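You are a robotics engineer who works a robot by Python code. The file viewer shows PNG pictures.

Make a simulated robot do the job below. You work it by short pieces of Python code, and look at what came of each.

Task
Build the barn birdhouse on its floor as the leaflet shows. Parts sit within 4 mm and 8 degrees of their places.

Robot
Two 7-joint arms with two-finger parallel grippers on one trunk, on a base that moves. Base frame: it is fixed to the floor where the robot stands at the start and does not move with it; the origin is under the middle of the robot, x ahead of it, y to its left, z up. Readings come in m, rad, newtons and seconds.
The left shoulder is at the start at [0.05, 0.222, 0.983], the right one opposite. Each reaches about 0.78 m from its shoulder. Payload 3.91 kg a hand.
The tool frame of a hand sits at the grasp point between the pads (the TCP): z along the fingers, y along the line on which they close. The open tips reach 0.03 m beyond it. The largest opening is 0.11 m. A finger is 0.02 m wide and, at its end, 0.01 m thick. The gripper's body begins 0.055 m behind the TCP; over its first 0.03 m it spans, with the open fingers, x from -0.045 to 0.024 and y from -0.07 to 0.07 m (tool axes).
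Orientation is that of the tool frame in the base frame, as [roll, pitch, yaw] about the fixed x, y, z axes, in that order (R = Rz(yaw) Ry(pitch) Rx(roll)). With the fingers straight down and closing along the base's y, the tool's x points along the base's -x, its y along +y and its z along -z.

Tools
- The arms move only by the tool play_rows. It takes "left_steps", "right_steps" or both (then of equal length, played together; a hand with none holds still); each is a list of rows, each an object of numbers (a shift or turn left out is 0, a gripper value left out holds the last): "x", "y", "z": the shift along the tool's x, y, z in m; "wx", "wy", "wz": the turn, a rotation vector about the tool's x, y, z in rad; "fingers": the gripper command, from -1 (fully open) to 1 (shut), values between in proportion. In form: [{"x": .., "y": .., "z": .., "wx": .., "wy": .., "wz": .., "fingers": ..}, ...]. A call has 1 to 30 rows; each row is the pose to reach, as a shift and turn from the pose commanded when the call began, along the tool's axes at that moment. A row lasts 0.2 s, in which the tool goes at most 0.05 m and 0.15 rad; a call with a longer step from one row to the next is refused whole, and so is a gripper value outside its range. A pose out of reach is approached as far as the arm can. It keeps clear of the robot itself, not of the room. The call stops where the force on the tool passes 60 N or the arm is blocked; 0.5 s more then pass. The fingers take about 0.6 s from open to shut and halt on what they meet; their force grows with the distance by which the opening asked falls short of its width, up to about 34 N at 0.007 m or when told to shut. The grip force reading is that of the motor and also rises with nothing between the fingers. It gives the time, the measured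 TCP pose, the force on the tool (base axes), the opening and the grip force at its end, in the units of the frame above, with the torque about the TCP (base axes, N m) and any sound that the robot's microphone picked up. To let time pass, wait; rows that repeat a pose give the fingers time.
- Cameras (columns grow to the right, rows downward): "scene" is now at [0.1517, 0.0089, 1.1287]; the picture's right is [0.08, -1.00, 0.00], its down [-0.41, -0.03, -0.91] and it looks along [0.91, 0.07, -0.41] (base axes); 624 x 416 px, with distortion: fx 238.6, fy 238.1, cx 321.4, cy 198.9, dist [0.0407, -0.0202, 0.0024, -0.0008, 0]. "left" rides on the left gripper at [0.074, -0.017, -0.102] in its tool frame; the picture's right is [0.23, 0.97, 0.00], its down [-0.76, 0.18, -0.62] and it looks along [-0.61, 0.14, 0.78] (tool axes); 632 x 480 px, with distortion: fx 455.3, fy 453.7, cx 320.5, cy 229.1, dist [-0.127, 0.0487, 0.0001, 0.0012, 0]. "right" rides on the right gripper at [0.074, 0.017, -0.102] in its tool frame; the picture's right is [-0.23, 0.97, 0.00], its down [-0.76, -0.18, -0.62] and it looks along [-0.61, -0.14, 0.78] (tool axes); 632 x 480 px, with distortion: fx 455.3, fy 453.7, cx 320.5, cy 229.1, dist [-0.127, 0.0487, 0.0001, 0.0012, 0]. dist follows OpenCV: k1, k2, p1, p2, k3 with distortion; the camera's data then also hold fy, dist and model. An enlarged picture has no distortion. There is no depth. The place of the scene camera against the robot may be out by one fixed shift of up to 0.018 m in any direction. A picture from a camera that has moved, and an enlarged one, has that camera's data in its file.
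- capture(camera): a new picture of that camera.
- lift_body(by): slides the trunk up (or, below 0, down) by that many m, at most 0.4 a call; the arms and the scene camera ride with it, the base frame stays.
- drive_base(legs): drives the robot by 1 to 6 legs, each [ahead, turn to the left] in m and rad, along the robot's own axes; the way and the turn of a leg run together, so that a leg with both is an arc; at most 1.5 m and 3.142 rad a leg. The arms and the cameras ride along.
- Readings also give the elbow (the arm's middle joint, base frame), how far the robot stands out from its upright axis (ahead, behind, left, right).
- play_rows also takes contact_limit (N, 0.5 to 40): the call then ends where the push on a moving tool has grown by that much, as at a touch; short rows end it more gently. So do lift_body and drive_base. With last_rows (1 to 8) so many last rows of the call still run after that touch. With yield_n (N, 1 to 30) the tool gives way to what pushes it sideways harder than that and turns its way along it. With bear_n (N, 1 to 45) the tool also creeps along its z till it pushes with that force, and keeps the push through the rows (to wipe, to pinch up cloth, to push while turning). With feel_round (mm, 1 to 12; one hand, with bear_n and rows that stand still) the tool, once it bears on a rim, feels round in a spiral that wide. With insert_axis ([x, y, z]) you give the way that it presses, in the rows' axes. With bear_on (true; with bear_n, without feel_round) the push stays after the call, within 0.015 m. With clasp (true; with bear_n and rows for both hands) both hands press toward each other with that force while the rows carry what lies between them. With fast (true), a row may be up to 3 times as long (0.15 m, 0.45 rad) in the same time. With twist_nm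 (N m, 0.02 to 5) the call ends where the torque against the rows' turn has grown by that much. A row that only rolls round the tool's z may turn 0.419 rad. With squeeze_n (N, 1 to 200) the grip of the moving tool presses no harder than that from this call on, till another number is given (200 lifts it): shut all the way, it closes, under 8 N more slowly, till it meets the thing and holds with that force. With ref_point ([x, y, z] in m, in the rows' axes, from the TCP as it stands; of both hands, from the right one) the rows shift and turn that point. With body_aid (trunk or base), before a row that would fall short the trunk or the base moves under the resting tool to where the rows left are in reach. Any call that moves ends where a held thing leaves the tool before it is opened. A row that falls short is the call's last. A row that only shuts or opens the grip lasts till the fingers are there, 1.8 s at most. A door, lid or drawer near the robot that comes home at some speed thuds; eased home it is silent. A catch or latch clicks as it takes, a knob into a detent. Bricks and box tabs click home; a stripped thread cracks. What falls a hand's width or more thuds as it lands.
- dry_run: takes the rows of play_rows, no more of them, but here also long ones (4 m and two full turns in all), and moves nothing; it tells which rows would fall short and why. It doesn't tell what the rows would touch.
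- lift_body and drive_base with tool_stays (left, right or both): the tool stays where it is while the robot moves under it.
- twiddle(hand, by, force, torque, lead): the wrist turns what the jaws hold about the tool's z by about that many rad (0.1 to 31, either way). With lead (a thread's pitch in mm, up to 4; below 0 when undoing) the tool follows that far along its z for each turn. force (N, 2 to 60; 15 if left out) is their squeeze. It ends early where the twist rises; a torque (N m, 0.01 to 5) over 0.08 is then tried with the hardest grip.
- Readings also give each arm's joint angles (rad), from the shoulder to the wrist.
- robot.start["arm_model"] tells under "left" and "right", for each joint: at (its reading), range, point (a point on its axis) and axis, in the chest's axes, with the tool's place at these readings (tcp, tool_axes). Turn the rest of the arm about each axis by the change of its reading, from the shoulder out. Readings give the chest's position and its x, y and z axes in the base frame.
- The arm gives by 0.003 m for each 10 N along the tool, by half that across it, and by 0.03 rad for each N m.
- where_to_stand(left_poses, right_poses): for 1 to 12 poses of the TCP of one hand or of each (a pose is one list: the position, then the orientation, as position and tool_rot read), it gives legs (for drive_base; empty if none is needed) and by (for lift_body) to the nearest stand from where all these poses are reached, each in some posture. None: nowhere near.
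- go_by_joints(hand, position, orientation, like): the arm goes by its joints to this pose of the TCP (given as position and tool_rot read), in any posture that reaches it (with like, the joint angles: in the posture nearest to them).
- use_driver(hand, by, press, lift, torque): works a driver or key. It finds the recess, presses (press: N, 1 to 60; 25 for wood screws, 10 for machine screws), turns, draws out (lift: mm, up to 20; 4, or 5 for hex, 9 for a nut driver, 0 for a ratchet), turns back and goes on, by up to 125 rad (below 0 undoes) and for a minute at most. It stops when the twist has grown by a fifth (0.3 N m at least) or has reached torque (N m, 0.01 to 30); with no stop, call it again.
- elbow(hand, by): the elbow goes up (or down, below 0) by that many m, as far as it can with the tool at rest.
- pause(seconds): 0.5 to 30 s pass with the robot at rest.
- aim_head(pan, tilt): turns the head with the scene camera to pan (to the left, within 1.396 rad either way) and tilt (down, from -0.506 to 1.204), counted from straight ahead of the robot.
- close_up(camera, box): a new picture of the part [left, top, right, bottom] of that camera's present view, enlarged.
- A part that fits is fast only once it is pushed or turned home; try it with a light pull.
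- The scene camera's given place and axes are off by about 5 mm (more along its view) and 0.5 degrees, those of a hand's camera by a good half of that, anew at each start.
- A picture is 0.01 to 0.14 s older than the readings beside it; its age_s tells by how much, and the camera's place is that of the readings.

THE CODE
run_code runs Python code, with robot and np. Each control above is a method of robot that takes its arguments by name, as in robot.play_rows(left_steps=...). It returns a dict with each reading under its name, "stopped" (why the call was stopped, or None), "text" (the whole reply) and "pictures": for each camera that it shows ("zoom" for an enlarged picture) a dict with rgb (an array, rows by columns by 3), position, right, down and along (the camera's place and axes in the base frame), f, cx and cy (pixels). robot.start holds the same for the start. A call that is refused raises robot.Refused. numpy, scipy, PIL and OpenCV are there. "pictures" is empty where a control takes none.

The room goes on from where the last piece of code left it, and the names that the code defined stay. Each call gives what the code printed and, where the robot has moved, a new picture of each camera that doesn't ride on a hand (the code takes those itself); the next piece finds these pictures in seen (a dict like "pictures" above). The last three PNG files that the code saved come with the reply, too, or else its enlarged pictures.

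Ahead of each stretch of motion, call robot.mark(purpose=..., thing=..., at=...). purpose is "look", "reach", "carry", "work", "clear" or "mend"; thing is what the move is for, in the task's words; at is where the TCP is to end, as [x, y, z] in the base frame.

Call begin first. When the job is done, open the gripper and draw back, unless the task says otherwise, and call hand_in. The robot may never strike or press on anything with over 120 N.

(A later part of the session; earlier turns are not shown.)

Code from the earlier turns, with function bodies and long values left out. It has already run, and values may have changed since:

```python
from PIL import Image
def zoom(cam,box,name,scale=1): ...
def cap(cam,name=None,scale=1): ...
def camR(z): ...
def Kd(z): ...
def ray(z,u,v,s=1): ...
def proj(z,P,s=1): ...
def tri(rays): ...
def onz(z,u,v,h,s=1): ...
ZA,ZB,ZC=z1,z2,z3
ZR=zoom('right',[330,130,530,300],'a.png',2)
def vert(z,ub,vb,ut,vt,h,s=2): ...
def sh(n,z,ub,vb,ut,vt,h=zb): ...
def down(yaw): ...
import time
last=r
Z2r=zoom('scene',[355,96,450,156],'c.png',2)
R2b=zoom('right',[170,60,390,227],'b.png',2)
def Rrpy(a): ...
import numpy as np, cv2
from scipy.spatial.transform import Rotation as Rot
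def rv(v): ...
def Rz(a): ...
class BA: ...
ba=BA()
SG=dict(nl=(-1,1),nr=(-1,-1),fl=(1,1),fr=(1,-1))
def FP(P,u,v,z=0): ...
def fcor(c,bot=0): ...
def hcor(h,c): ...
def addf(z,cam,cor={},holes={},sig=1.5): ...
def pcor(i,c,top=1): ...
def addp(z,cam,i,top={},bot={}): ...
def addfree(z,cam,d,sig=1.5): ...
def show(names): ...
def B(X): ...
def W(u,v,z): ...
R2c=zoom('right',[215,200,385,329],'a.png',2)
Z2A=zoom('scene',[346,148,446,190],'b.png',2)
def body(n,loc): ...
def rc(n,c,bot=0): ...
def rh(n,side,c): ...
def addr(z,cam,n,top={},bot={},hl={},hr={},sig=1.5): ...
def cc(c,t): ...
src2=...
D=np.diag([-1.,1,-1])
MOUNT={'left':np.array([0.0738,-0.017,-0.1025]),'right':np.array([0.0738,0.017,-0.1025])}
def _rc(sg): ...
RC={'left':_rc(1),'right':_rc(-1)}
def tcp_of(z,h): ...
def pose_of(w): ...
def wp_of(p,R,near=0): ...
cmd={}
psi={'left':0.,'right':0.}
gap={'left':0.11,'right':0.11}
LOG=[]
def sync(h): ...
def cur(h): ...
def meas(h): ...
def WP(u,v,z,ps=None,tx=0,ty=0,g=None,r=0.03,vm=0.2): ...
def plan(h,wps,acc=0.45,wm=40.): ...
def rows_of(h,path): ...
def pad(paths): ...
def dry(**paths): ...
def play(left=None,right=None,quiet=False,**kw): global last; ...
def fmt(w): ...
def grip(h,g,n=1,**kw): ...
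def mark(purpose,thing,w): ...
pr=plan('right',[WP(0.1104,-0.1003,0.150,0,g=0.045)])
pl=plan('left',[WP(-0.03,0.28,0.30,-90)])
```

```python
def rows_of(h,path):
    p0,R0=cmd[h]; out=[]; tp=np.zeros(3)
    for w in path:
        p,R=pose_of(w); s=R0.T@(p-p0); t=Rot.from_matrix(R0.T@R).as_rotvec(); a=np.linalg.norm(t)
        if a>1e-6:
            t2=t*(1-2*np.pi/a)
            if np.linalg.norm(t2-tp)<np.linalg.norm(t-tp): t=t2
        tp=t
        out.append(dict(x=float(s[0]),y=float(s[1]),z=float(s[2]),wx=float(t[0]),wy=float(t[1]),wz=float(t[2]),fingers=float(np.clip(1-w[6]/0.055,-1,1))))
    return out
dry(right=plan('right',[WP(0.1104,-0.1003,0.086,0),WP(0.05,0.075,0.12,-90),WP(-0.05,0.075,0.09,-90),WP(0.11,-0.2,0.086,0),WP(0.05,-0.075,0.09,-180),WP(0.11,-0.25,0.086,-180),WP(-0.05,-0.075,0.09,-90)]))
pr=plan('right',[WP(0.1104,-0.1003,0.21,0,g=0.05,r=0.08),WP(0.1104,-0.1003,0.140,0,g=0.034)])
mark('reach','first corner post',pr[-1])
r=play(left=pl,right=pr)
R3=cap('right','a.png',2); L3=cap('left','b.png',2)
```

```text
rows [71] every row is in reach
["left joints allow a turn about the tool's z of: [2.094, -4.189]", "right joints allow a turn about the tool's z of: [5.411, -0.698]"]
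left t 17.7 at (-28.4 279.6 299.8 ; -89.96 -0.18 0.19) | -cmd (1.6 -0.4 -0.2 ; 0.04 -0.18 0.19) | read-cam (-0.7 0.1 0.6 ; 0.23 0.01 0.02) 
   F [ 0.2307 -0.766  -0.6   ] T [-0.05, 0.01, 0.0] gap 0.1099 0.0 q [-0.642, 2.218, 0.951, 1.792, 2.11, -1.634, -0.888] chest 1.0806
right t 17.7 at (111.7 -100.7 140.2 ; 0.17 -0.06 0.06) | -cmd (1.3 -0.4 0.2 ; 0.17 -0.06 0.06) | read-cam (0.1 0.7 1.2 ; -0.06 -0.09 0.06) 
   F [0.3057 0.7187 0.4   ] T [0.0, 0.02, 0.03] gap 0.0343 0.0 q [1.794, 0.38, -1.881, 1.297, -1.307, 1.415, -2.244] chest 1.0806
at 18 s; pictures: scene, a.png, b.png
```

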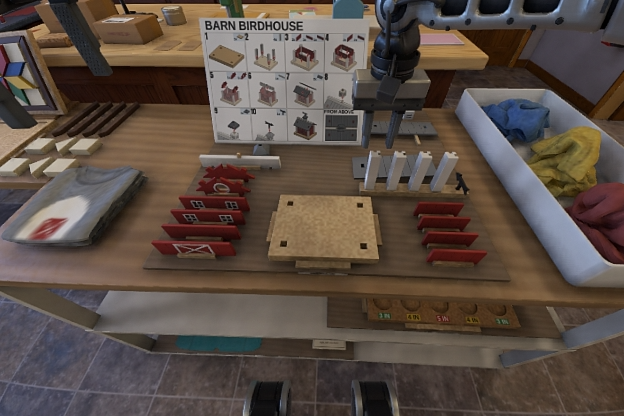

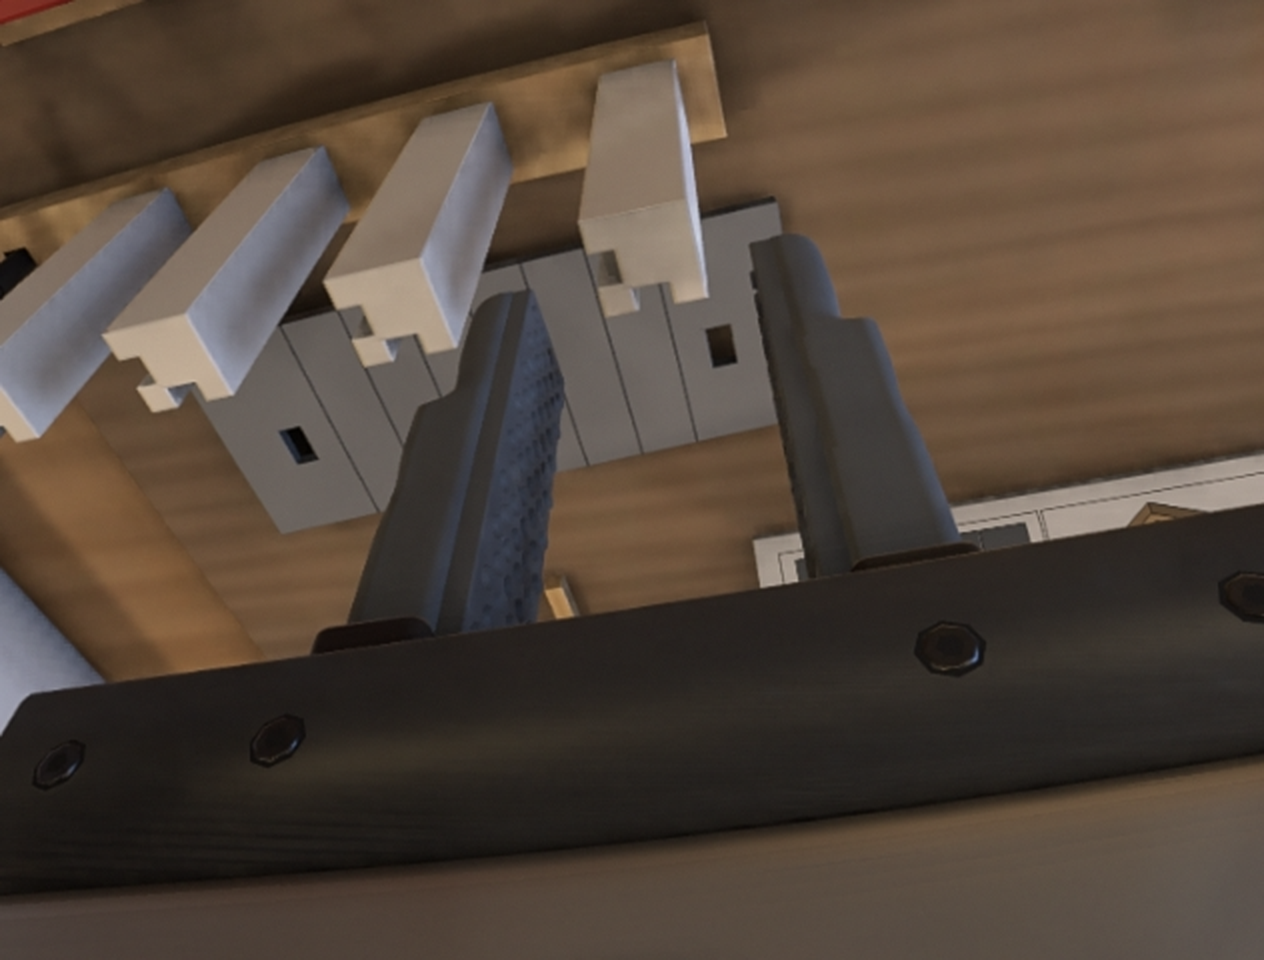

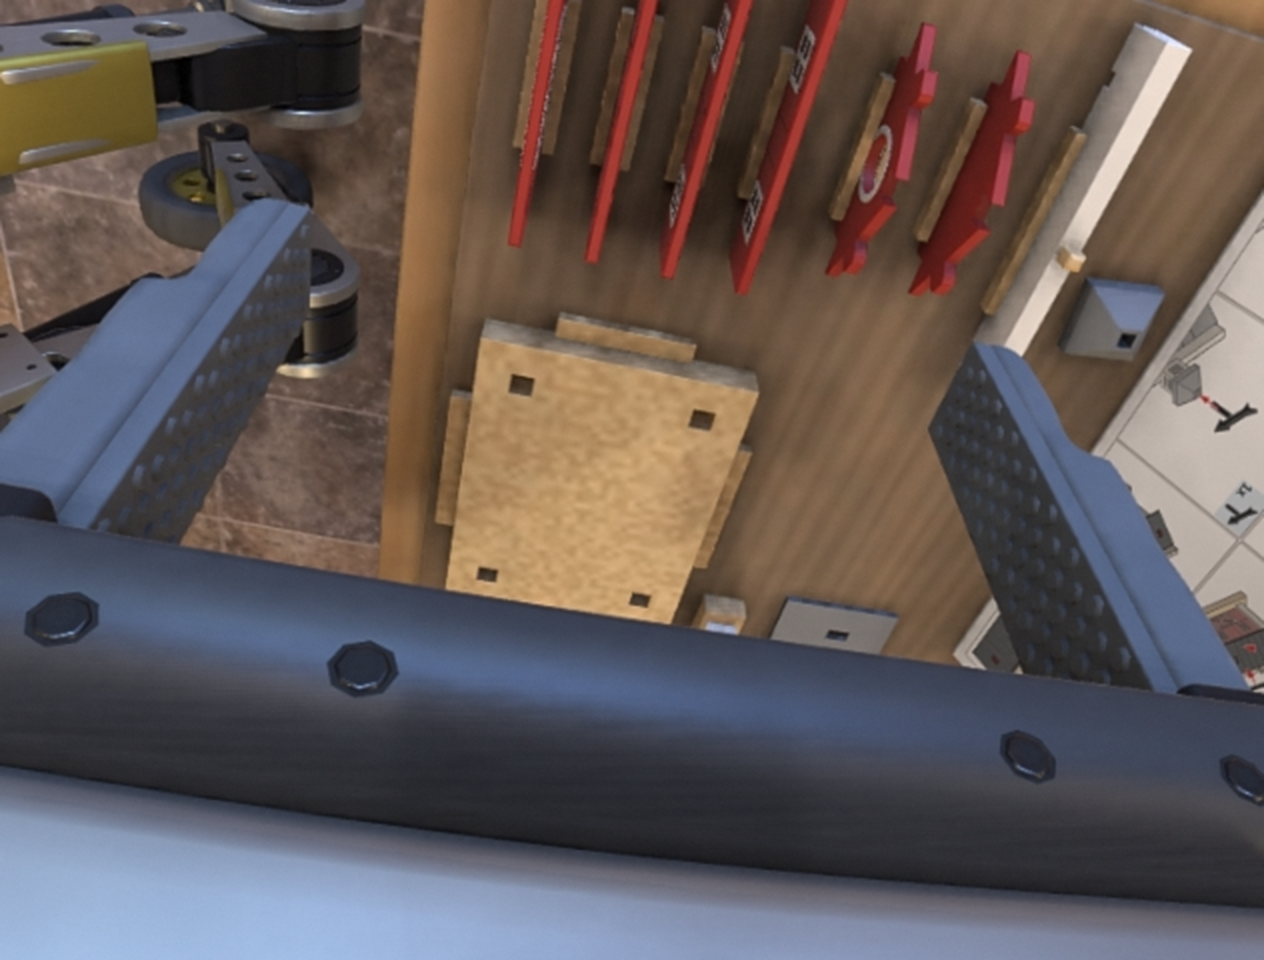

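```python
src3=r'''
from scipy.ndimage import map_coordinates
class Obj:
    def __init__(s,name,pose=(0,0,0,0,0,0)):
        s.name=name; s.E=[]; s.F=[]; s.p=np.array(pose[:3],float); s.R=rv(pose[3:6])
    def prism(s,poly,a,b,ax=2,edges=True,faces=True,side=True):
        poly=np.array(poly,float)
        def mk(h): return np.insert(poly,ax,h,axis=1)
        return s.loft(mk(a),mk(b),edges,faces,side)
    def loft(s,A,Bq,edges=True,faces=True,side=True):
        n=len(A)
        if faces: s.F+=[A,Bq]
        for i in range(n):
            j=(i+1)%n
            if faces: s.F.append(np.array([A[i],A[j],Bq[j],Bq[i]]))
            if edges:
                s.E+=[(A[i],A[j]),(Bq[i],Bq[j])]
                if side: s.E.append((A[i],Bq[i]))
        return s
    def box(s,x,y,z,**k): return s.prism([(x[0],y[0]),(x[1],y[0]),(x[1],y[1]),(x[0],y[1])],z[0],z[1],**k)
    def loop(s,P):
        P=np.array(P,float); s.E+=[(P[i],P[(i+1)%len(P)]) for i in range(len(P))]; return s
    def w(s,X): return np.asarray(X)@s.R.T+s.p
    def wp(s,near=0):
        f=ba.P['floor']; return wp_of(W(*s.p),Rz(f[3])@s.R@D,near)
def rect(cx,cy,a,b,z): return [(cx-a,cy-b,z),(cx+a,cy-b,z),(cx+a,cy+b,z),(cx-a,cy+b,z)]
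def fl_cam(z,cam):
    y=ba.fix(z,cam); Rf=Rz(ba.P['floor'][3]); return B(y['position']),Rf.T@camR(y)
def hand_obj(h,z=None):
    p,R=tcp_of(z or cap(h),h); o=Obj('hand_'+h); o.p=B(p); o.R=Rz(ba.P['floor'][3]).T@R; g=last[h+'_finger_gap']/2
    for sg in (1,-1):
        o.box((-.0115,.0115),sorted((sg*(g-.0005),sg*(g+.012))),(0.005,.031),edges=False); o.box((-.0125,.0125),sorted((sg*(g-.0005),sg*(g+.019))),(-.055,.008),edges=False)
    o.box((-.046,.027),(-.072,.072),(-.20,-.054),edges=False)
    o.camblock=Obj('cb').box((.024,.10),(-.05,.05),(-.16,-.085),edges=False); o.camblock.p=o.p; o.camblock.R=o.R
    return o
def inpoly(Q,P):
    x,y=Q[:,0:1],Q[:,1:2]; a=P; b=np.roll(P,-1,0)
    c=((a[:,1]>y)!=(b[:,1]>y))&(x<(b[:,0]-a[:,0])*(y-a[:,1])/(b[:,1]-a[:,1]+1e-15)+a[:,0])
    return c.sum(1)%2==1
def visible(c,X,objs,eps=0.0012):
    vis=np.ones(len(X),bool); d=X-c; L=np.linalg.norm(d,axis=1); d=d/L[:,None]
    for o in objs:
        for F in o.F:
            P=o.w(F); n=np.cross(P-P.mean(0),np.roll(P,-1,0)-P.mean(0)).sum(0); nn=np.linalg.norm(n)
            if nn<1e-12: continue
            n/=nn; t=((P[0]-c)@n)/(d@n+1e-12); m=vis&(t>0.005)&(t<L-eps)
            if not m.any(): continue
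            k=[i for i in range(3) if i!=np.argmax(abs(n))]
            ins=inpoly((c+d[m]*t[m,None])[:,k],P[:,k]); vis[np.where(m)[0][ins]]=False
    return vis
def prj(z,c,R,X):
    Q=(X-c)@R; x=Q[:,:2]/Q[:,2:]
    if 'dist' in z:
        k=z['dist']; r2=(x**2).sum(1,keepdims=True); xy=x[:,:1]*x[:,1:]
        x=x*(1+k[0]*r2+k[1]*r2*r2)+np.hstack([2*k[2]*xy+k[3]*(r2+2*x[:,:1]**2),k[2]*(r2+2*x[:,1:]**2)+2*k[3]*xy])
    return x*np.array([z['f'],z.get('fy',z['f'])])+np.array([z['cx'],z['cy']])
def zoom_on(cam,X,margin=0.012,name=None,sc=2,base=None):
    z=base or cap(cam); c,R=fl_cam(z,cam); X=np.atleast_2d(X); uv=prj(z,c,R,X); H,Wd=z['rgb'].shape[:2]
    m=margin*z['f']/np.mean((X-c)@R[:,2]); lo=uv.min(0)-m; hi=uv.max(0)+m; mid=(lo+hi)/2
    w=max(hi[0]-lo[0],(hi[1]-lo[1])*Wd/H,Wd/7); w=min(w,Wd*0.98); hh=w*H/Wd
    mid=np.clip(mid,[w/2,hh/2],[Wd-w/2,H-hh/2])
    y=robot.close_up(camera=cam,box=[float(mid[0]-w/2),float(mid[1]-hh/2),float(mid[0]+w/2),float(mid[1]+hh/2)])['pictures']['zoom']; y['cam']=cam
    if name: Image.fromarray(y['rgb']).resize((int(Wd*sc),int(H*sc)),Image.LANCZOS).save(name)
    return y
def samples(z,c,R,o,occ,step=5):
    X=[];T=[]
    for a,b in o.E:
        ab=o.w([a,b])
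        if ((ab-c)@R[:,2]).min()<0.03: continue
        uv=prj(z,c,R,ab); L=np.linalg.norm(uv[1]-uv[0])
        if L<7 or L>1e4: continue
        n=int(min(max(2,L/step),40)); e=min(0.3,3/L)
        for t in np.linspace(e,1-e,n): X.append(a+(b-a)*t); T.append((b-a)/np.linalg.norm(b-a))
    if not X: return np.zeros((0,3)),np.zeros((0,3))
    X=np.array(X);T=np.array(T); Xw=o.w(X); uv=prj(z,c,R,Xw); H,Wd=z['rgb'].shape[:2]; Q=(Xw-c)@R
    m=(uv[:,0]>6)&(uv[:,0]<Wd-7)&(uv[:,1]>6)&(uv[:,1]<H-7)&(np.linalg.norm(Q[:,:2],axis=1)<1.7*Q[:,2])
    m[m]=visible(c,Xw[m],occ)
    return X[m],T[m]
def search(z,uv,nr,S,thr):
    if 'sm' not in z: z['sm']=cv2.GaussianBlur(np.sqrt(z['rgb'].astype(np.float32))*16,(0,0),0.7)
    s=np.arange(-S-1,S+1.01,0.5); tg=np.stack([-nr[:,1],nr[:,0]],1); pr=0
    for t in (-2,0,2):
        P=uv[:,None]+nr[:,None]*s[None,:,None]+tg[:,None]*t
        pr=pr+np.stack([map_coordinates(z['sm'][...,k],[P[...,1],P[...,0]],order=1,mode='nearest') for k in range(3)],-1)/3
    g=np.linalg.norm(pr[:,2:]-pr[:,:-2],axis=2); s=s[1:-1]
    pk=(g[:,1:-1]>=g[:,2:])&(g[:,1:-1]>g[:,:-2]); sc=pk*np.sqrt(g[:,1:-1])*np.exp(-0.5*(s[1:-1]/(0.7*S))**2)*(g[:,1:-1]>thr)
    i=sc.argmax(1)+1; r=np.arange(len(uv)); a,b,c=g[r,i-1],g[r,i],g[r,i+1]
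    return s[i]+0.25*(a-c)/(a-2*b+c-1e-9),sc.max(1)>0
def fit(views,refs,free,occ=(),Ss=(10,6,4,2.5,2),vs=(0.0015,0.002),thr=4,out=None,sc=1.5,pr=True):
    """views: pictures with 'cam'; refs: fixed Objs; free: [(Obj,sigma6)]"""
    hands={h:hand_obj(h) for h in ('left','right')} if occ is not None else {}
    objs=list(refs)+[o for o,_ in free]; c0=[fl_cam(z,z['cam']) for z in views]; o0=[(o.p.copy(),o.R.copy()) for o,_ in free]
    sig=np.concatenate([[vs[0]]*3+[vs[1]]*3 for z in views]+[np.array(s,float) for _,s in free]); x=np.zeros(len(sig)); nv=len(views)
    def setx(x):
        for i,(o,_) in enumerate(free): d=x[6*(nv+i):6*(nv+i)+6]; o.p=o0[i][0]+d[:3]; o.R=rv(d[3:])@o0[i][1]
        return [(c+x[6*i:6*i+3],rv(x[6*i+3:6*i+6])@R) for i,(c,R) in enumerate(c0)]
    SM=None
    for it,S in enumerate(Ss):
        cs=setx(x); M=[]
        if it in (0,2): SM={}
        for i,z in enumerate(views):
            oc=objs+list(occ or [])+list(hands.values())+[o.camblock for h,o in hands.items() if h!=z['cam']]
            for o in objs:
                if (i,o.name) not in SM: SM[i,o.name]=samples(z,*cs[i],o,oc)
                X,T=SM[i,o.name]
                if not len(X): continue
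                uv=prj(z,*cs[i],o.w(X)); tg=prj(z,*cs[i],o.w(X+T*1e-4))-uv; tg/=np.linalg.norm(tg,axis=1)[:,None]; nr=np.stack([tg[:,1],-tg[:,0]],1)
                d,ok=search(z,uv,nr,S,thr)
                if ok.any(): M.append((i,o,X[ok],(uv+nr*d[:,None])[ok],nr[ok]))
        def rs(x):
            cs=setx(x); return np.concatenate([((prj(views[i],*cs[i],o.w(X))-uv)*nr).sum(1) for i,o,X,uv,nr in M])
        for k in range(4):
            r0=rs(x); J=np.stack([(rs(x+np.eye(len(x))[j]*1e-6)-r0)/1e-6 for j in range(len(x))],1)
            w=1/(1+(r0/max(0.5,S/5))**2)/1.5**2
            Hs=(J*w[:,None]).T@J+np.diag(1/sig**2); x=x-np.linalg.solve(Hs,(J*w[:,None]).T@r0+x/sig**2)
    r0=rs(x); cs=setx(x); sd=np.sqrt(np.diag(np.linalg.inv(Hs)))
    for i,z in enumerate(views): z['c']=cs[i]; z['M']=[(o,X,uv,nr) for j,o,X,uv,nr in M if j==i]
    if pr:
        print('med',np.median(abs(r0)).round(2),'n',len(r0),' '.join('%s:%s'%(z['cam'],fmt(np.r_[x[6*i:6*i+3],np.degrees(x[6*i+3:6*i+6])])) for i,z in enumerate(views)))
        for i,(o,_) in enumerate(free): s_=sd[6*(nv+i):6*(nv+i)+6]; print(' ',o.name,fmt(o.wp()),'sd',fmt(np.r_[s_[:3],np.degrees(s_[[5,3,4]])]))
    if out:
        ims=[]
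        for i,z in enumerate(views):
            im=cv2.resize(z['rgb'],None,fx=sc,fy=sc,interpolation=cv2.INTER_CUBIC).copy()
            for o in objs:
                X=SM[i,o.name][0]
                if len(X):
                    for p in (prj(z,*cs[i],o.w(X))+0.5)*sc-0.5: cv2.circle(im,(int(p[0]*8),int(p[1]*8)),7,(0,255,0) if o in refs else (0,220,255),-1,cv2.LINE_AA,3)
            ims.append(im)
        tile(ims,out)
    return x
def tile(ims,name,cols=2):
    ims=[i['rgb'] if isinstance(i,dict) else i for i in ims]; H=max(i.shape[0] for i in ims); Wd=max(i.shape[1] for i in ims); cols=min(cols,len(ims)); rows=-(-len(ims)//cols)
    T=np.zeros((rows*H,cols*Wd,3),np.uint8)
    for k,i in enumerate(ims): T[k//cols*H:k//cols*H+i.shape[0],k%cols*Wd:k%cols*Wd+i.shape[1]]=i
    Image.fromarray(T).save(name)
def mkpost(name,pose):
    a=.01;g=.0037;d=.005
    return Obj(name,pose).prism([(-a,a),(-a,-a),(-g,-a),(-g,-d),(g,-d),(g,-a),(a,-a),(a,-g),(d,-g),(d,g),(a,g),(a,a)],0,0.096)
'''
exec(src3)
FLOOR=Obj('floor').box((-.075,.075),(-.1,.1),(-.02,0),edges=False).loop(rect(0,0,.075,.1,0))
for s_ in SG.values(): FLOOR.loop(rect(s_[0]*.05,s_[1]*.075,.0064,.0064,0))
POST=[mkpost('p%d'%i,[0.1104,-0.1003-0.05*i,-0.0044,0,0,0]) for i in range(4)]
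corn=np.array(rect(0,0,.075,.1,0))
V3=[zoom_on('scene',np.vstack([corn,[[.11,-.26,.09]]])),zoom_on('left',corn),zoom_on('right',[[.1,-.09,0],[.12,-.09,.09],[.1,-.16,0],[.12,-.16,.09]])]
x=fit(V3,[FLOOR],[(o,[.002,.002,.001,.01,.01,.02]) for o in POST],out='a.png',sc=1.2)
```

```text
med 0.21 n 1313 scene:(0.2 -0.1 -0.3 ; -0.03 0.01 0.01) left:(-1.8 1.2 -0.1 ; 0.03 0.09 0.08) right:(-1.0 0.2 -0.6 ; 0.02 -0.01 -0.03)
  p0 (110.4 -100.2 -4.6 ; 0.03 0.01 -0.17) sd (0.5 0.3 0.5 ; 0.19 0.10 0.12)
  p1 (110.2 -150.3 -4.6 ; 1.28 -0.21 -0.10) sd (0.5 0.3 0.5 ; 0.20 0.11 0.13)
  p2 (110.2 -200.3 -4.7 ; 1.31 -0.14 0.04) sd (0.6 0.4 0.6 ; 0.41 0.22 0.21)
  p3 (110.3 -250.2 -4.6 ; 0.06 -0.14 -0.22) sd (1.1 0.7 0.8 ; 0.82 0.31 0.41)
at 18 s; pictures: a.png
```

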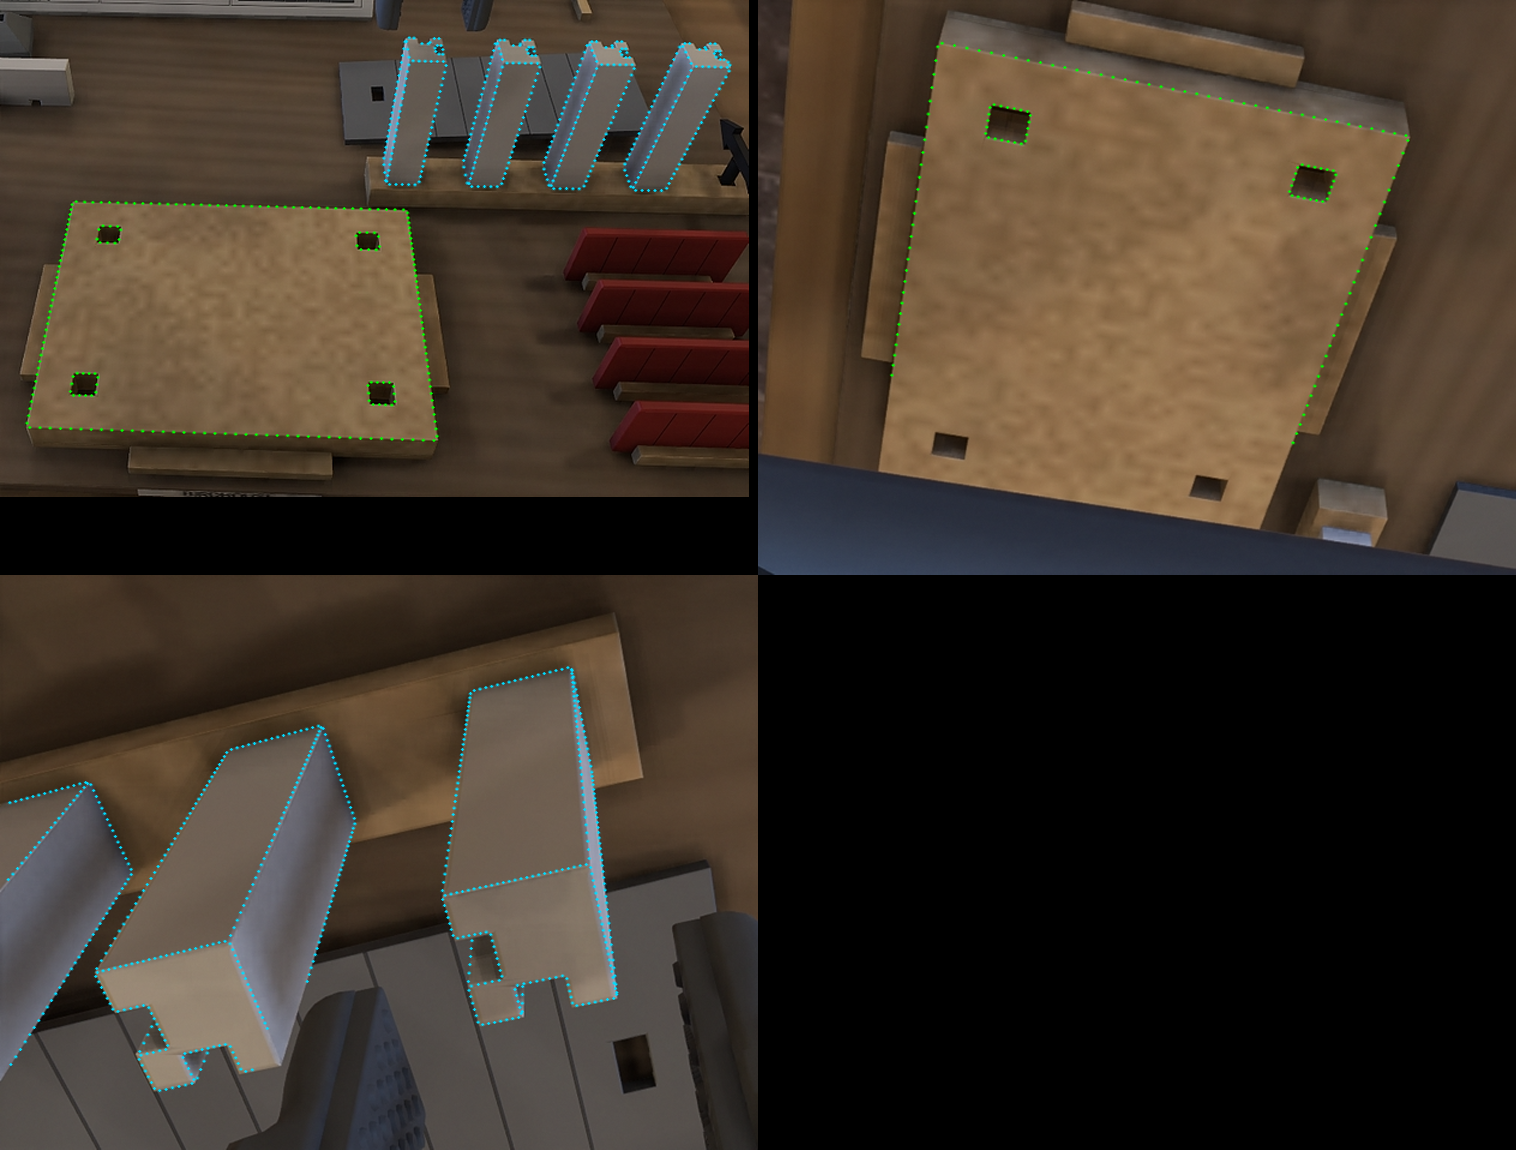

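```python
def learn(views,n=8,sig=0.6):
    for z in views:
        if not z['M']: continue
        X=np.vstack([o.w(Xl) for o,Xl,_,_ in z['M']]); 
        if len(X)<40: continue
        idx=[int(np.argmax(np.linalg.norm(X-X.mean(0),axis=1)))]
        for k in range(n-1): idx.append(int(np.argmax(np.min(np.linalg.norm(X[:,None]-X[idx][None],axis=2),axis=1))))
        for Xp,uv in zip(X[idx],prj(z,*z['c'],X[idx])): ba.add(z,z['cam'],(lambda P,Xp=Xp:FP(P,*Xp)),uv,sc=1,sig=sig,tag='fit')
learn(V3); t0=time.time(); ba.solve(); print(time.time()-t0); show(['cam_left','cam_right','cam_scene','floor'])
print(fmt(cur('right')),fmt(meas('right')),fmt(meas('left')))
e=meas('right')-cur('right')
w=[0.1104-e[0],-0.1002-e[1],0.086]
mark('reach','first corner post',w)
play(right=plan('right',[WP(*w,0,g=0.032,vm=0.1)]),contact_limit=None) if False else play(right=plan('right',[WP(*w,0,g=0.032,vm=0.1)]))
grip('right',0.0)
R4=cap('right','a.png',1.5)
```

```text
rms 0.43 n 233 cost 50.0
9.986974000930786
cam_left [-0.0005  0.0002 -0.0014 -0.0005 -0.0054  0.002 ] +- [0.0012 0.0016 0.0017 0.0022 0.0027 0.0025]
cam_right [-0.0016  0.0007 -0.0009 -0.0024  0.0006 -0.0028] +- [0.0007 0.0015 0.0018 0.0011 0.0018 0.0024]
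cam_scene [ 0.005   0.0119  0.0203  0.0048 -0.0036  0.004 ] +- [0.001  0.0017 0.0017 0.0014 0.0019 0.0023]
floor [ 0.758   0.1623  0.7674 -0.2932] +- [0.0008 0.0005 0.0021 0.0029]
(110.2 -98.6 139.5 ; 0.04 0.00 0.00) (111.6 -99.0 139.6 ; 0.21 -0.06 0.06) (-28.8 281.2 299.3 ; -89.93 -0.18 0.19)
["right joints allow a turn about the tool's z of: [5.411, -0.698]"]
right t 18.9 at (110.3 -99.1 85.3 ; 0.36 0.01 0.03) | -cmd (1.3 0.7 -0.7 ; 0.36 0.01 0.03) | read-cam (0.1 -1.1 0.5 ; -0.22 -0.16 0.09) 
   F [0.1427 0.5654 1.    ] T [0.0, 0.03, 0.03] gap 0.0328 0.0 q [1.698, 0.379, -1.913, 1.3, -1.372, 1.323, -2.231] chest 1.0806
["right joints allow a turn about the tool's z of: [5.411, -0.698]"]
right t 19.4 at (110.4 -99.3 85.3 ; 0.38 -0.01 0.01) | -cmd (1.4 0.5 -0.7 ; 0.38 -0.01 0.01) | read-cam (0.0 -1.0 0.4 ; -0.17 -0.14 0.11) 
   F [-0.7081 -0.4227  0.2   ] T [-0.03, 0.02, 0.02] gap 0.0193 33.8 q [1.698, 0.379, -1.913, 1.3, -1.372, 1.323, -2.231] chest 1.0806
at 19 s; pictures: scene, a.png
```

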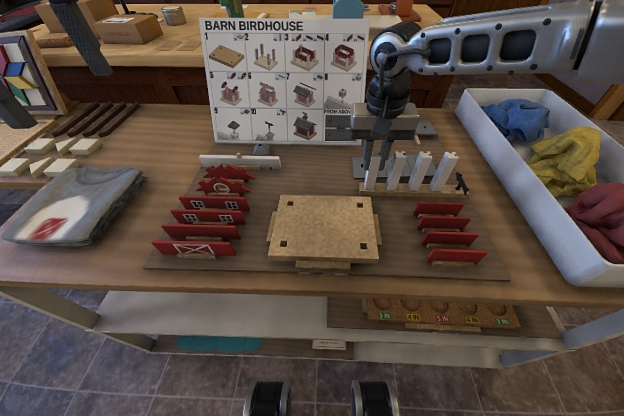

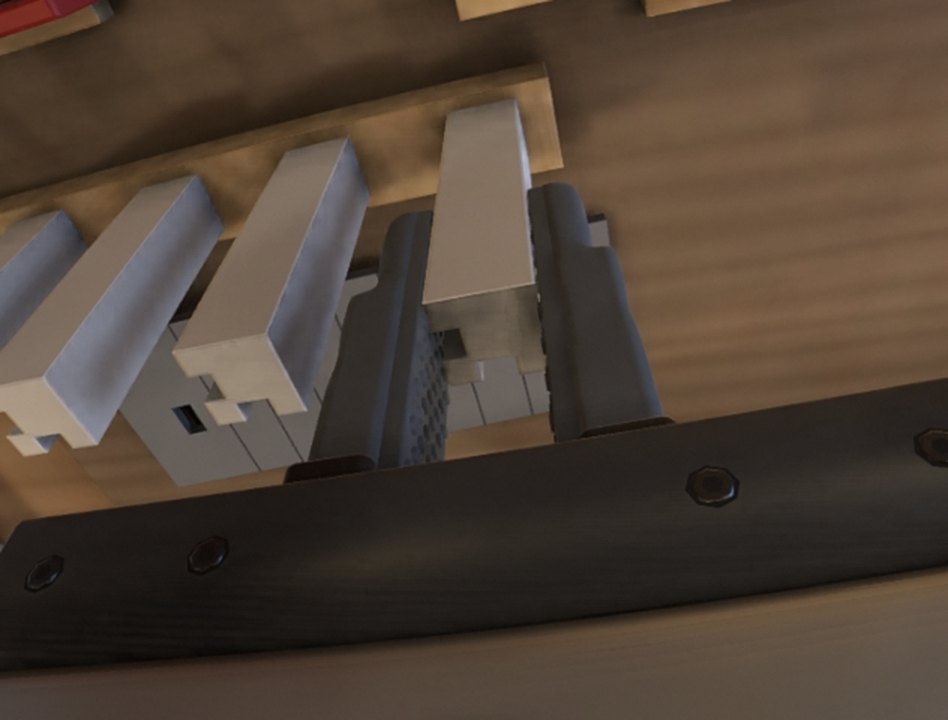

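```python
def attach(o,h):
    H=hand_obj(h); o.rel=(H.R.T@(o.p-H.p),H.R.T@o.R); o.hand=h
    print(o.name,'in tool',(o.rel[0]*1000).round(1))
def follow(o):
    H=hand_obj(o.hand); o.p=H.p+H.R@o.rel[0]; o.R=H.R@o.rel[1]
V4=[zoom_on('scene',np.vstack([corn,[[.11,-.26,.09]]])),zoom_on('right',[[.1,-.09,0],[.12,-.09,.09],[.1,-.16,0],[.12,-.16,.09]])]
x=fit(V4,[FLOOR]+POST[1:],[(POST[0],[.001,.001,.0005,.01,.01,.02])]); learn(V4)
attach(POST[0],'right')
c=cur('right')
p=plan('right',[WP(c[0],c[1],0.135,0,r=0.018,vm=0.08),WP(0.05-0.0012,0.075,0.135,-90,r=0.015),WP(0.05-0.0012,0.075,0.116,-90,vm=0.06)])
mark('carry','first corner post',p[-1]); play(right=p)
follow(POST[0])
def bb(o): return o.w(np.array([e for ab in o.E for e in ab]))
V5=[zoom_on('scene',np.vstack([corn,bb(POST[0])])),zoom_on('scene',[[.05,.075,0],[.05,.075,.05]],0.02),zoom_on('left',np.vstack([corn[2:],[[.05,.075,.07]]])),zoom_on('right',np.vstack([bb(POST[0]),[[.075,.1,0],[.02,.1,0]]]))]
x=fit(V5,[FLOOR]+POST[1:],[(POST[0],[.002,.002,.002,.01,.01,.02])],out='a.png',sc=1.2)
```

```text
med 0.24 n 1012 scene:(0.1 -0.0 -0.1 ; -0.02 0.02 -0.00) right:(-0.7 -0.6 -0.3 ; -0.04 0.09 -0.11)
  p0 (110.1 -100.1 -4.5 ; 0.16 0.16 -0.03) sd (0.2 0.1 0.3 ; 0.27 0.08 0.11)
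p0 in tool [ 0.3 -0.8 89.8]
["right joints allow a turn about the tool's z of: [3.665, -2.618]"]
right t 23.0 at (48.6 75.8 115.2 ; -89.90 0.04 -0.15) | -cmd (-0.2 0.8 -0.8 ; 0.10 0.04 -0.15) | read-cam (-0.3 -0.5 0.8 ; -0.08 -0.04 0.01) 
   F [ 0.9772 -0.1228 -0.3   ] T [-0.02, 0.05, -0.01] gap 0.0193 34.0 q [1.813, -0.073, -1.969, 1.173, -1.175, 1.297, -0.391] chest 1.0802
med 0.22 n 1196 scene:(0.1 -0.0 -0.2 ; -0.03 -0.00 -0.00) scene:(0.0 -0.2 -0.2 ; 0.03 0.01 -0.02) left:(0.3 -0.9 -1.6 ; 0.00 -0.01 -0.00) right:(0.2 -0.7 0.5 ; 0.01 0.01 0.00)
  p0 (49.1 74.5 26.4 ; -90.01 -0.04 -0.35) sd (0.1 0.1 0.2 ; 0.20 0.10 0.11)
at 23 s; pictures: scene, a.png
```

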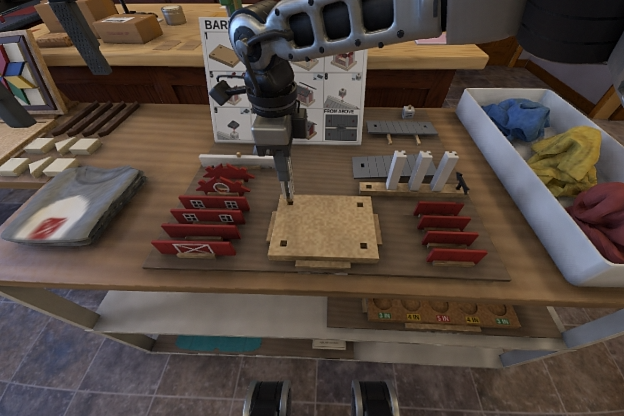

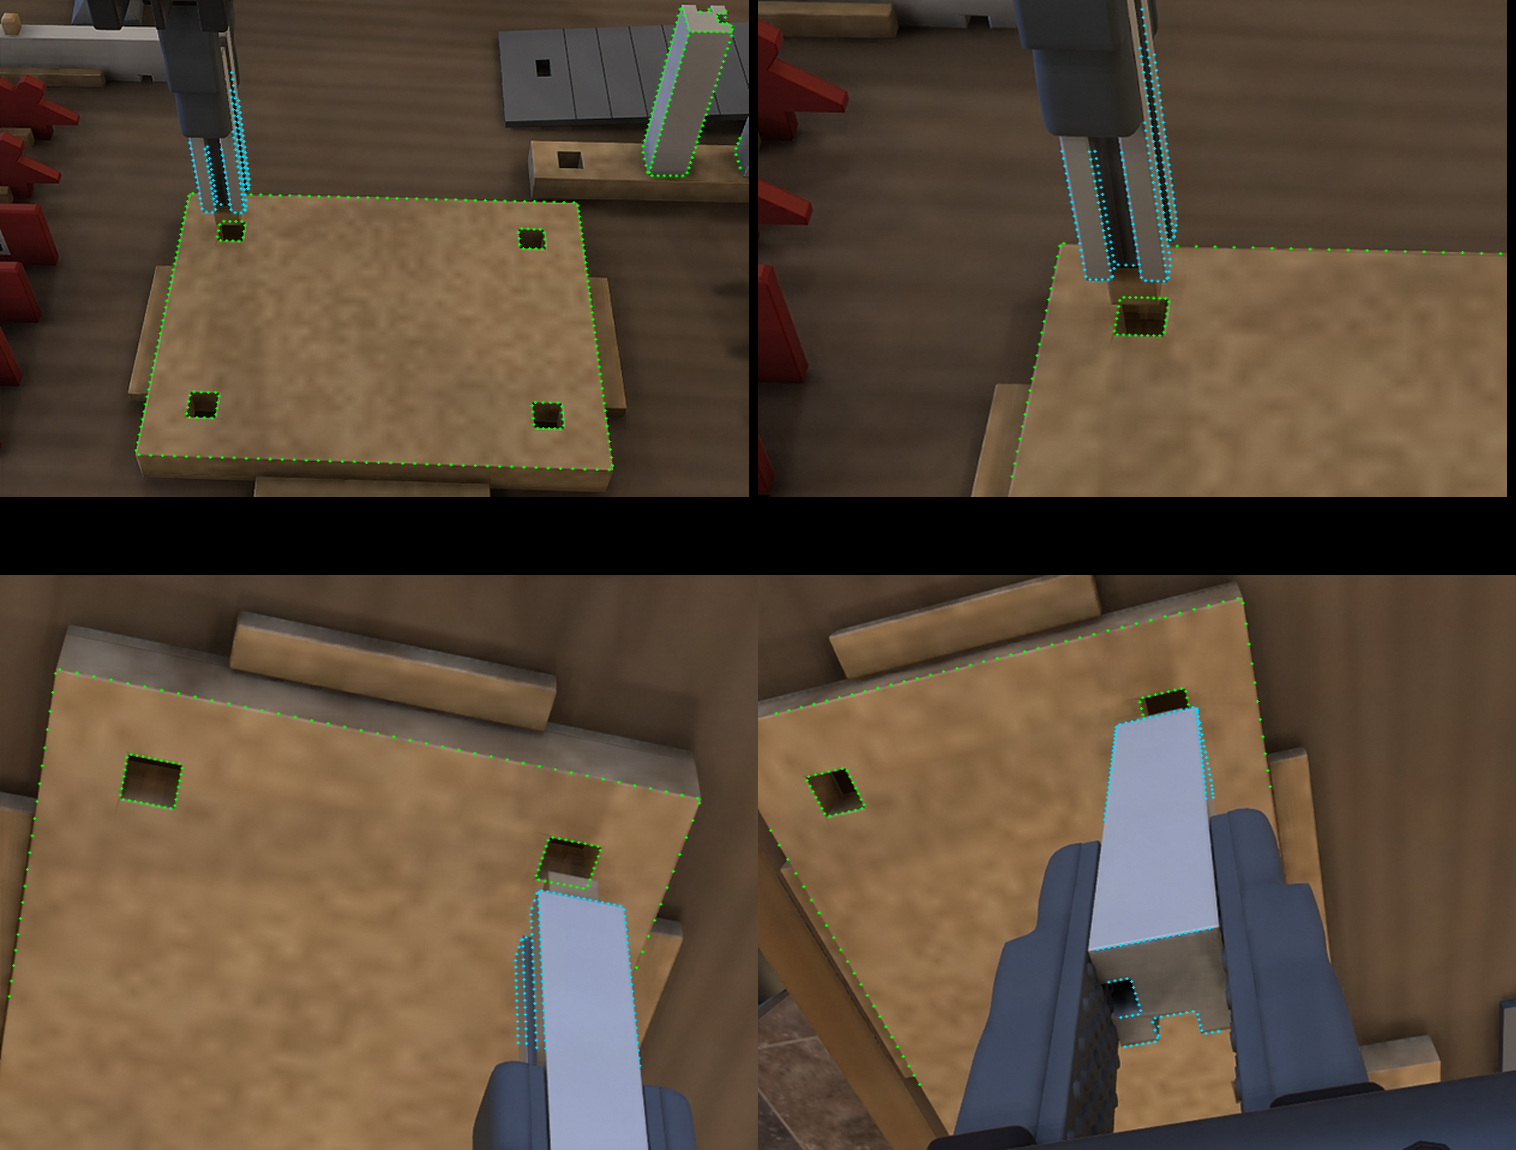

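```python
def tool_for(h,o,p,R):
    """commanded waypoint that brings object o (as fitted now) to pose p,R (floor frame)"""
    Rf=Rz(ba.P['floor'][3]); pc=B(cmd[h][0]); Rc=Rf.T@cmd[h][1]; dR=R@o.R.T
    return wp_of(W(*(np.array(p)+dR@(pc-o.p))),Rf@dR@Rc,psi[h])
def sink(h,o,p,yaw,thing,first=0.005,extra=0.001,lim=10,vm=0.03,**kw):
    R=Rz(np.radians(yaw)); a=tool_for(h,o,[p[0],p[1],o.p[2]-first],R); b=tool_for(h,o,[p[0],p[1],p[2]-extra],R)
    path=plan(h,[WP(*a,r=0.002,vm=vm),WP(*b,vm=vm)]); mark('carry',thing,b)
    r=play(**{h:path},contact_limit=lim,**kw); print('stopped',r['stopped'],'left to go %.1f'%((meas(h)[2]-b[2]-extra)*1000)); return r
learn(V5[2:]+V5[:1]); attach(POST[0],'right')
r=sink('right',POST[0],[0.05,0.075,0],-90,'first corner post')
follow(POST[0])
V=[zoom_on('scene',np.vstack([corn,bb(POST[0])])),zoom_on('left',np.vstack([corn[2:],[[.05,.075,.07]]]))]
x=fit(V,[FLOOR]+POST[1:],[(POST[0],[.002,.002,.002,.01,.01,.02])])
```

```text
p0 in tool [-1.3  0.2 88.8]
["right joints allow a turn about the tool's z of: [3.665, -2.618]"]
right t 24.6 at (51.8 76.5 88.3 ; -89.80 0.03 0.56) | -cmd (1.6 1.1 -0.3 ; 0.20 -0.00 0.21) | read-cam (0.5 -1.5 2.6 ; -0.01 0.02 -0.01) 
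   F [-0.6701 -0.2023 -0.4   ] T [0.01, 0.06, 0.0] gap 0.0193 33.8 q [1.758, -0.089, -1.99, 1.134, -1.194, 1.271, -0.408] chest 1.0802
stopped None left to go -1.3
med 0.17 n 629 scene:(-0.2 -0.2 -0.2 ; -0.03 -0.00 0.05) left:(-0.1 -0.7 -1.3 ; 0.00 0.01 0.02)
  p0 (50.5 74.8 0.5 ; -89.69 -0.06 0.39) sd (0.2 0.2 0.3 ; 0.35 0.20 0.20)
at 25 s; pictures: scene, 107_zoom.png, 109_zoom.png
```

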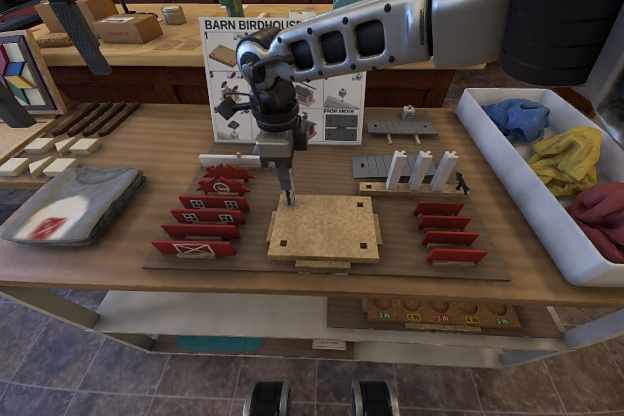

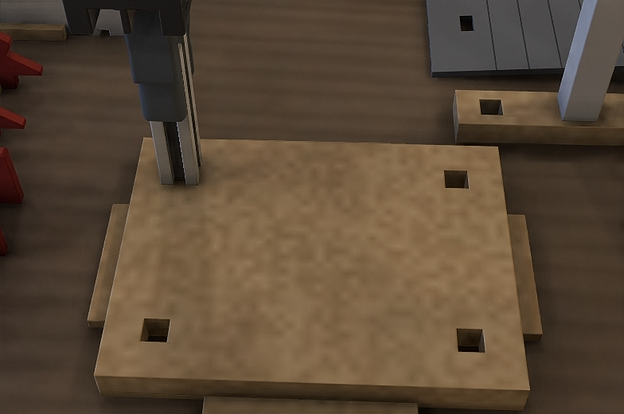

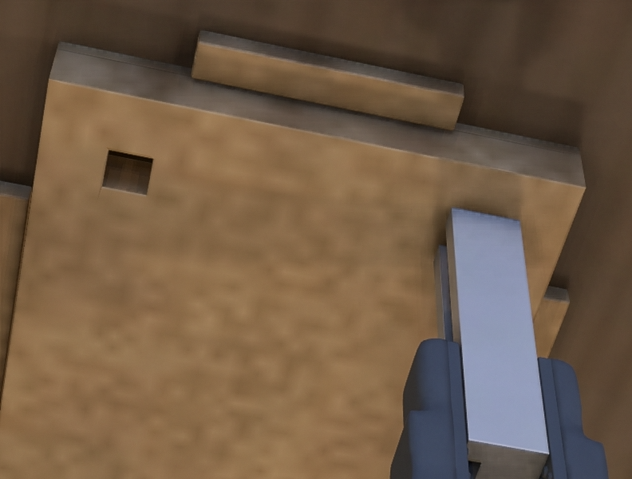

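```python
def nopic(): Image.fromarray(np.zeros((8,8,3),np.uint8)).save('a.png')
c=cur('right'); w=c.copy(); w[2]-=0.004
mark('carry','first corner post',w); r=play(right=plan('right',[WP(*w,vm=0.01)]),contact_limit=8); print(r['stopped'])
c=cur('right')
mark('clear','first corner post',[c[0],c[1],0.14]); grip('right',0.032,quiet=True)
p=plan('right',[WP(c[0],c[1],0.150,-90,r=0.02,vm=0.12),WP(0.1102-0.0005,-0.1503,0.150,-90,r=0.02),WP(0.1102-0.0005,-0.1503,0.086,-90,vm=0.1)])
mark('reach','second corner post',p[-1]); play(right=p)
POST[0].p=np.array([0.05,0.075,0]); POST[0].R=Rz(-np.pi/2)
V=[zoom_on('scene',np.vstack([corn,bb(POST[0]),bb(POST[3])])),zoom_on('left',np.vstack([corn[2:],[[.05,.075,.096]]])),zoom_on('right',np.vstack([bb(POST[1]),bb(POST[2])]))]
x=fit(V,[FLOOR]+POST[1:],[(POST[0],[.001,.001,.001,.01,.01,.03])],out='a.png',sc=0.9)
```

```text
["right joints allow a turn about the tool's z of: [3.665, -2.618]", "stopped in row 3 (right hand): the force on the tool changed by as much as was asked; the commanded pose now lies on the row's line, as far along as the tool got"]
right t 26.1 at (51.6 75.8 90.2 ; -89.92 0.10 0.30) | -cmd (0.0 0.0 0.0 ; 0.00 0.00 0.00) | read-cam (0.4 -0.8 0.4 ; -0.01 -0.04 0.02) 
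   F [ 0.5654 -0.1427 -0.1   ] T [-0.02, -0.01, -0.03] gap 0.0193 34.1 q [1.758, -0.087, -1.99, 1.141, -1.199, 1.267, -0.403] chest 1.0802
stopped in row 3 (right hand): the force on the tool changed by as much as was asked; the commanded pose now lies on the row's line, as far along as the tool got
["right joints allow a turn about the tool's z of: [3.665, -2.618]"]
["right joints allow a turn about the tool's z of: [3.84, -2.269]"]
right t 29.6 at (110.5 -150.6 82.8 ; -89.80 0.04 -0.02) | -cmd (0.8 -0.3 -3.2 ; 0.20 0.04 -0.02) | read-cam (-0.6 0.6 1.1 ; -0.06 0.02 0.05) 
   F [-0.1156  0.3829  0.    ] T [0.02, 0.01, 0.0] gap 0.0323 0.0 q [1.782, 0.487, -2.049, 1.367, -1.299, 1.248, -0.744] chest 1.0799
med 0.29 n 1374 scene:(-0.1 -0.4 -0.1 ; -0.01 0.02 0.04) left:(-0.3 -1.0 -1.7 ; 0.01 -0.01 0.05) right:(-0.7 -0.2 -0.4 ; -0.06 -0.08 0.12)
  p0 (50.4 74.8 -0.0 ; -89.76 0.00 -0.02) sd (0.1 0.2 0.2 ; 0.24 0.13 0.10)
at 30 s; pictures: scene, a.png
```

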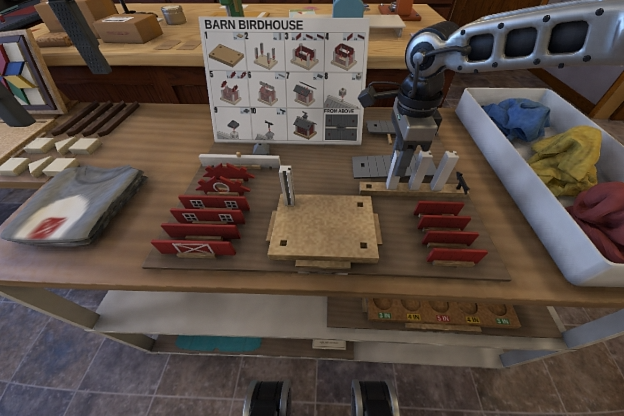

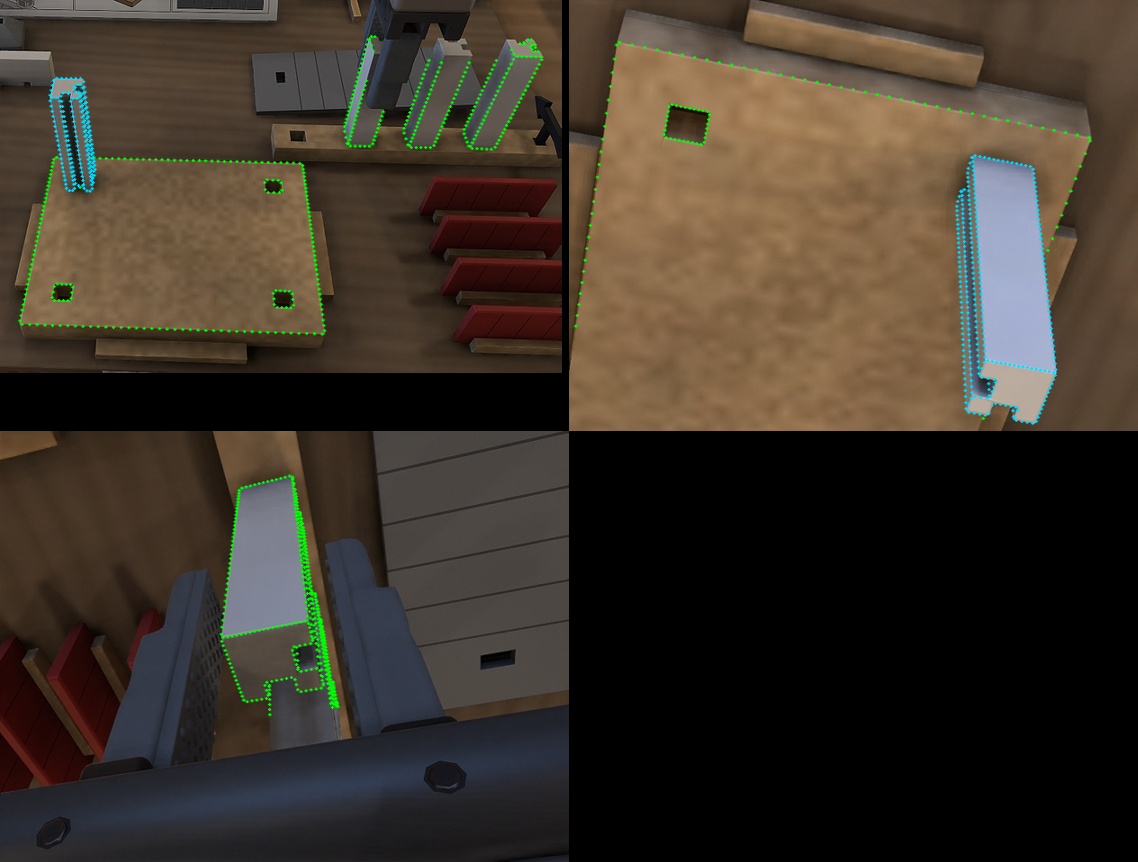

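```python
def play(left=None,right=None,quiet=False,**kw):
    global last
    paths=pad({h:p for h,p in (('left',left),('right',right)) if p is not None})
    n=len(list(paths.values())[0])
    for i in range(0,n,30):
        part={h:p[i:i+30] for h,p in paths.items()}; st={h:np.r_[cur(h),gap[h]] for h in part}
        r=robot.play_rows(**{h+'_steps':rows_of(h,p) for h,p in part.items()},**kw); last=r
        for h,p in part.items():
            cmd[h]=pose_of(p[-1]); psi[h]=p[-1][3]; gap[h]=p[-1][6]
        extra=[l for l in r['text'].split('\n') if not l.startswith(('t:','left_','right_','trunk','robot x','stands','chest','head','stops so','left joints allow','right joints allow'))]
        if extra: print([e[:160] for e in extra])
        if r['stopped']:
            for h,p in part.items():
                m=(meas(h)+wp_of(np.array(r[h+'_position']),Rrpy(r[h+'_tool_rot']),psi[h]))/2
                if "row's line" in r['stopped']:
                    q=np.vstack([st[h],p]); t=np.linspace(0,len(q)-1,2000); q=np.array([np.interp(t,np.arange(len(q)),q[:,j]) for j in range(7)]).T
                    d=q[-1,:3]-q[int(len(q)*0.6),:3]; d/=np.linalg.norm(d)+1e-12
                    m=q[np.argmin(abs((q[:,:3]-m[:3])@d))][:6]
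                psi[h]=m[3]; cmd[h]=pose_of(m)
            break
    for h in paths:
        m=meas(h); rd=wp_of(np.array(r[h+'_position']),Rrpy(r[h+'_tool_rot']),psi[h]); c=cur(h); LOG.append((h,c,m,rd,r[h+'_joint angles']))
        if not quiet: print(h,'t',r['t'],'cmd',fmt(c),'err',fmt((m+rd)/2-c),'F',(np.array(r[h+'_force'])@Rz(ba.P['floor'][3])).round(1),'gap',r[h+'_finger_gap'],r[h+'_finger_force'],'q',np.round(r[h+'_joint angles'],1))
    return r
def nudge(h,d): w=cur(h); w[:3]+=d; cmd[h]=pose_of(w)
def rebias(h,n=2,k=1.0):
    L=[l for l in LOG if l[0]==h][-n:]; e=np.mean([((l[2]+l[3])/2-l[1])[:3] for l in L],0); nudge(h,e*k); print('rebias',(e*1000).round(1))
nudge('right',[0,0,-0.002])
learn(V[2:]); 
for k in ba.views:
    if ba.prior[k][1][0]<0.001: ba.prior[k]=(np.zeros(6),np.array([0.0008]*3+[0.001]*3))
grip('right',0.0); attach(POST[1],'right')
POST[1].rel=(POST[1].rel[0]*[1,0,1],D.T@Rz(np.pi/2))
c=cur('right')
p=plan('right',[WP(c[0],c[1],0.133,-90,r=0.018,vm=0.08),WP(-0.0505,0.075,0.133,-90,r=0.015),WP(-0.0505,0.075,0.112,-90,vm=0.06)])
mark('carry','second corner post',p[-1]); play(right=p)
def postviews(o,hole):
    follow(o); hp=np.array(hole)
    return [zoom_on('scene',np.vstack([corn,bb(o)])),zoom_on('scene',[hp,hp+[0,0,.05]],0.02),zoom_on('left',np.vstack([corn[2:],[hp+[0,0,.05]],[hp]])),zoom_on('right',np.vstack([bb(o),[hp+[.025,.025,0],hp-[.025,.025,0]]]))]
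V=postviews(POST[1],[-.05,.075,0])
x=fit(V,[FLOOR,POST[0]]+POST[2:],[(POST[1],[.002,.002,.002,.01,.01,.02])],out='a.png',sc=0.9)
```

```text
right t 30.2 cmd (109.7 -150.3 84.0 ; -90.00 0.00 0.00) err (0.4 -0.3 0.3 ; 0.16 0.05 0.03) F [ 0.6  0.6 -0.5] gap 0.0194 34.3 q [ 1.8  0.5 -2.   1.4 -1.3  1.2 -0.7]
p1 in tool [ 0.3 -0.6 88.3]
right t 32.9 cmd (-50.5 75.0 112.0 ; -90.00 0.00 0.00) err (-0.9 -1.4 0.9 ; 0.10 -0.03 0.06) F [ 0.2 -0.4 -0.4] gap 0.0194 33.8 q [ 1.9 -0.  -1.9  1.6 -1.2  1.2 -0. ]
med 0.26 n 1118 scene:(-0.1 -0.3 -0.3 ; -0.04 -0.00 0.08) scene:(0.0 -0.3 -0.2 ; -0.01 0.02 0.04) left:(0.0 -0.9 -1.6 ; 0.02 -0.00 -0.03) right:(-1.0 0.7 0.0 ; -0.01 0.03 0.00)
  p1 (-52.2 75.1 26.0 ; 0.40 -0.02 0.02) sd (0.1 0.1 0.2 ; 0.19 0.13 0.08)
at 33 s; pictures: scene, a.png
```

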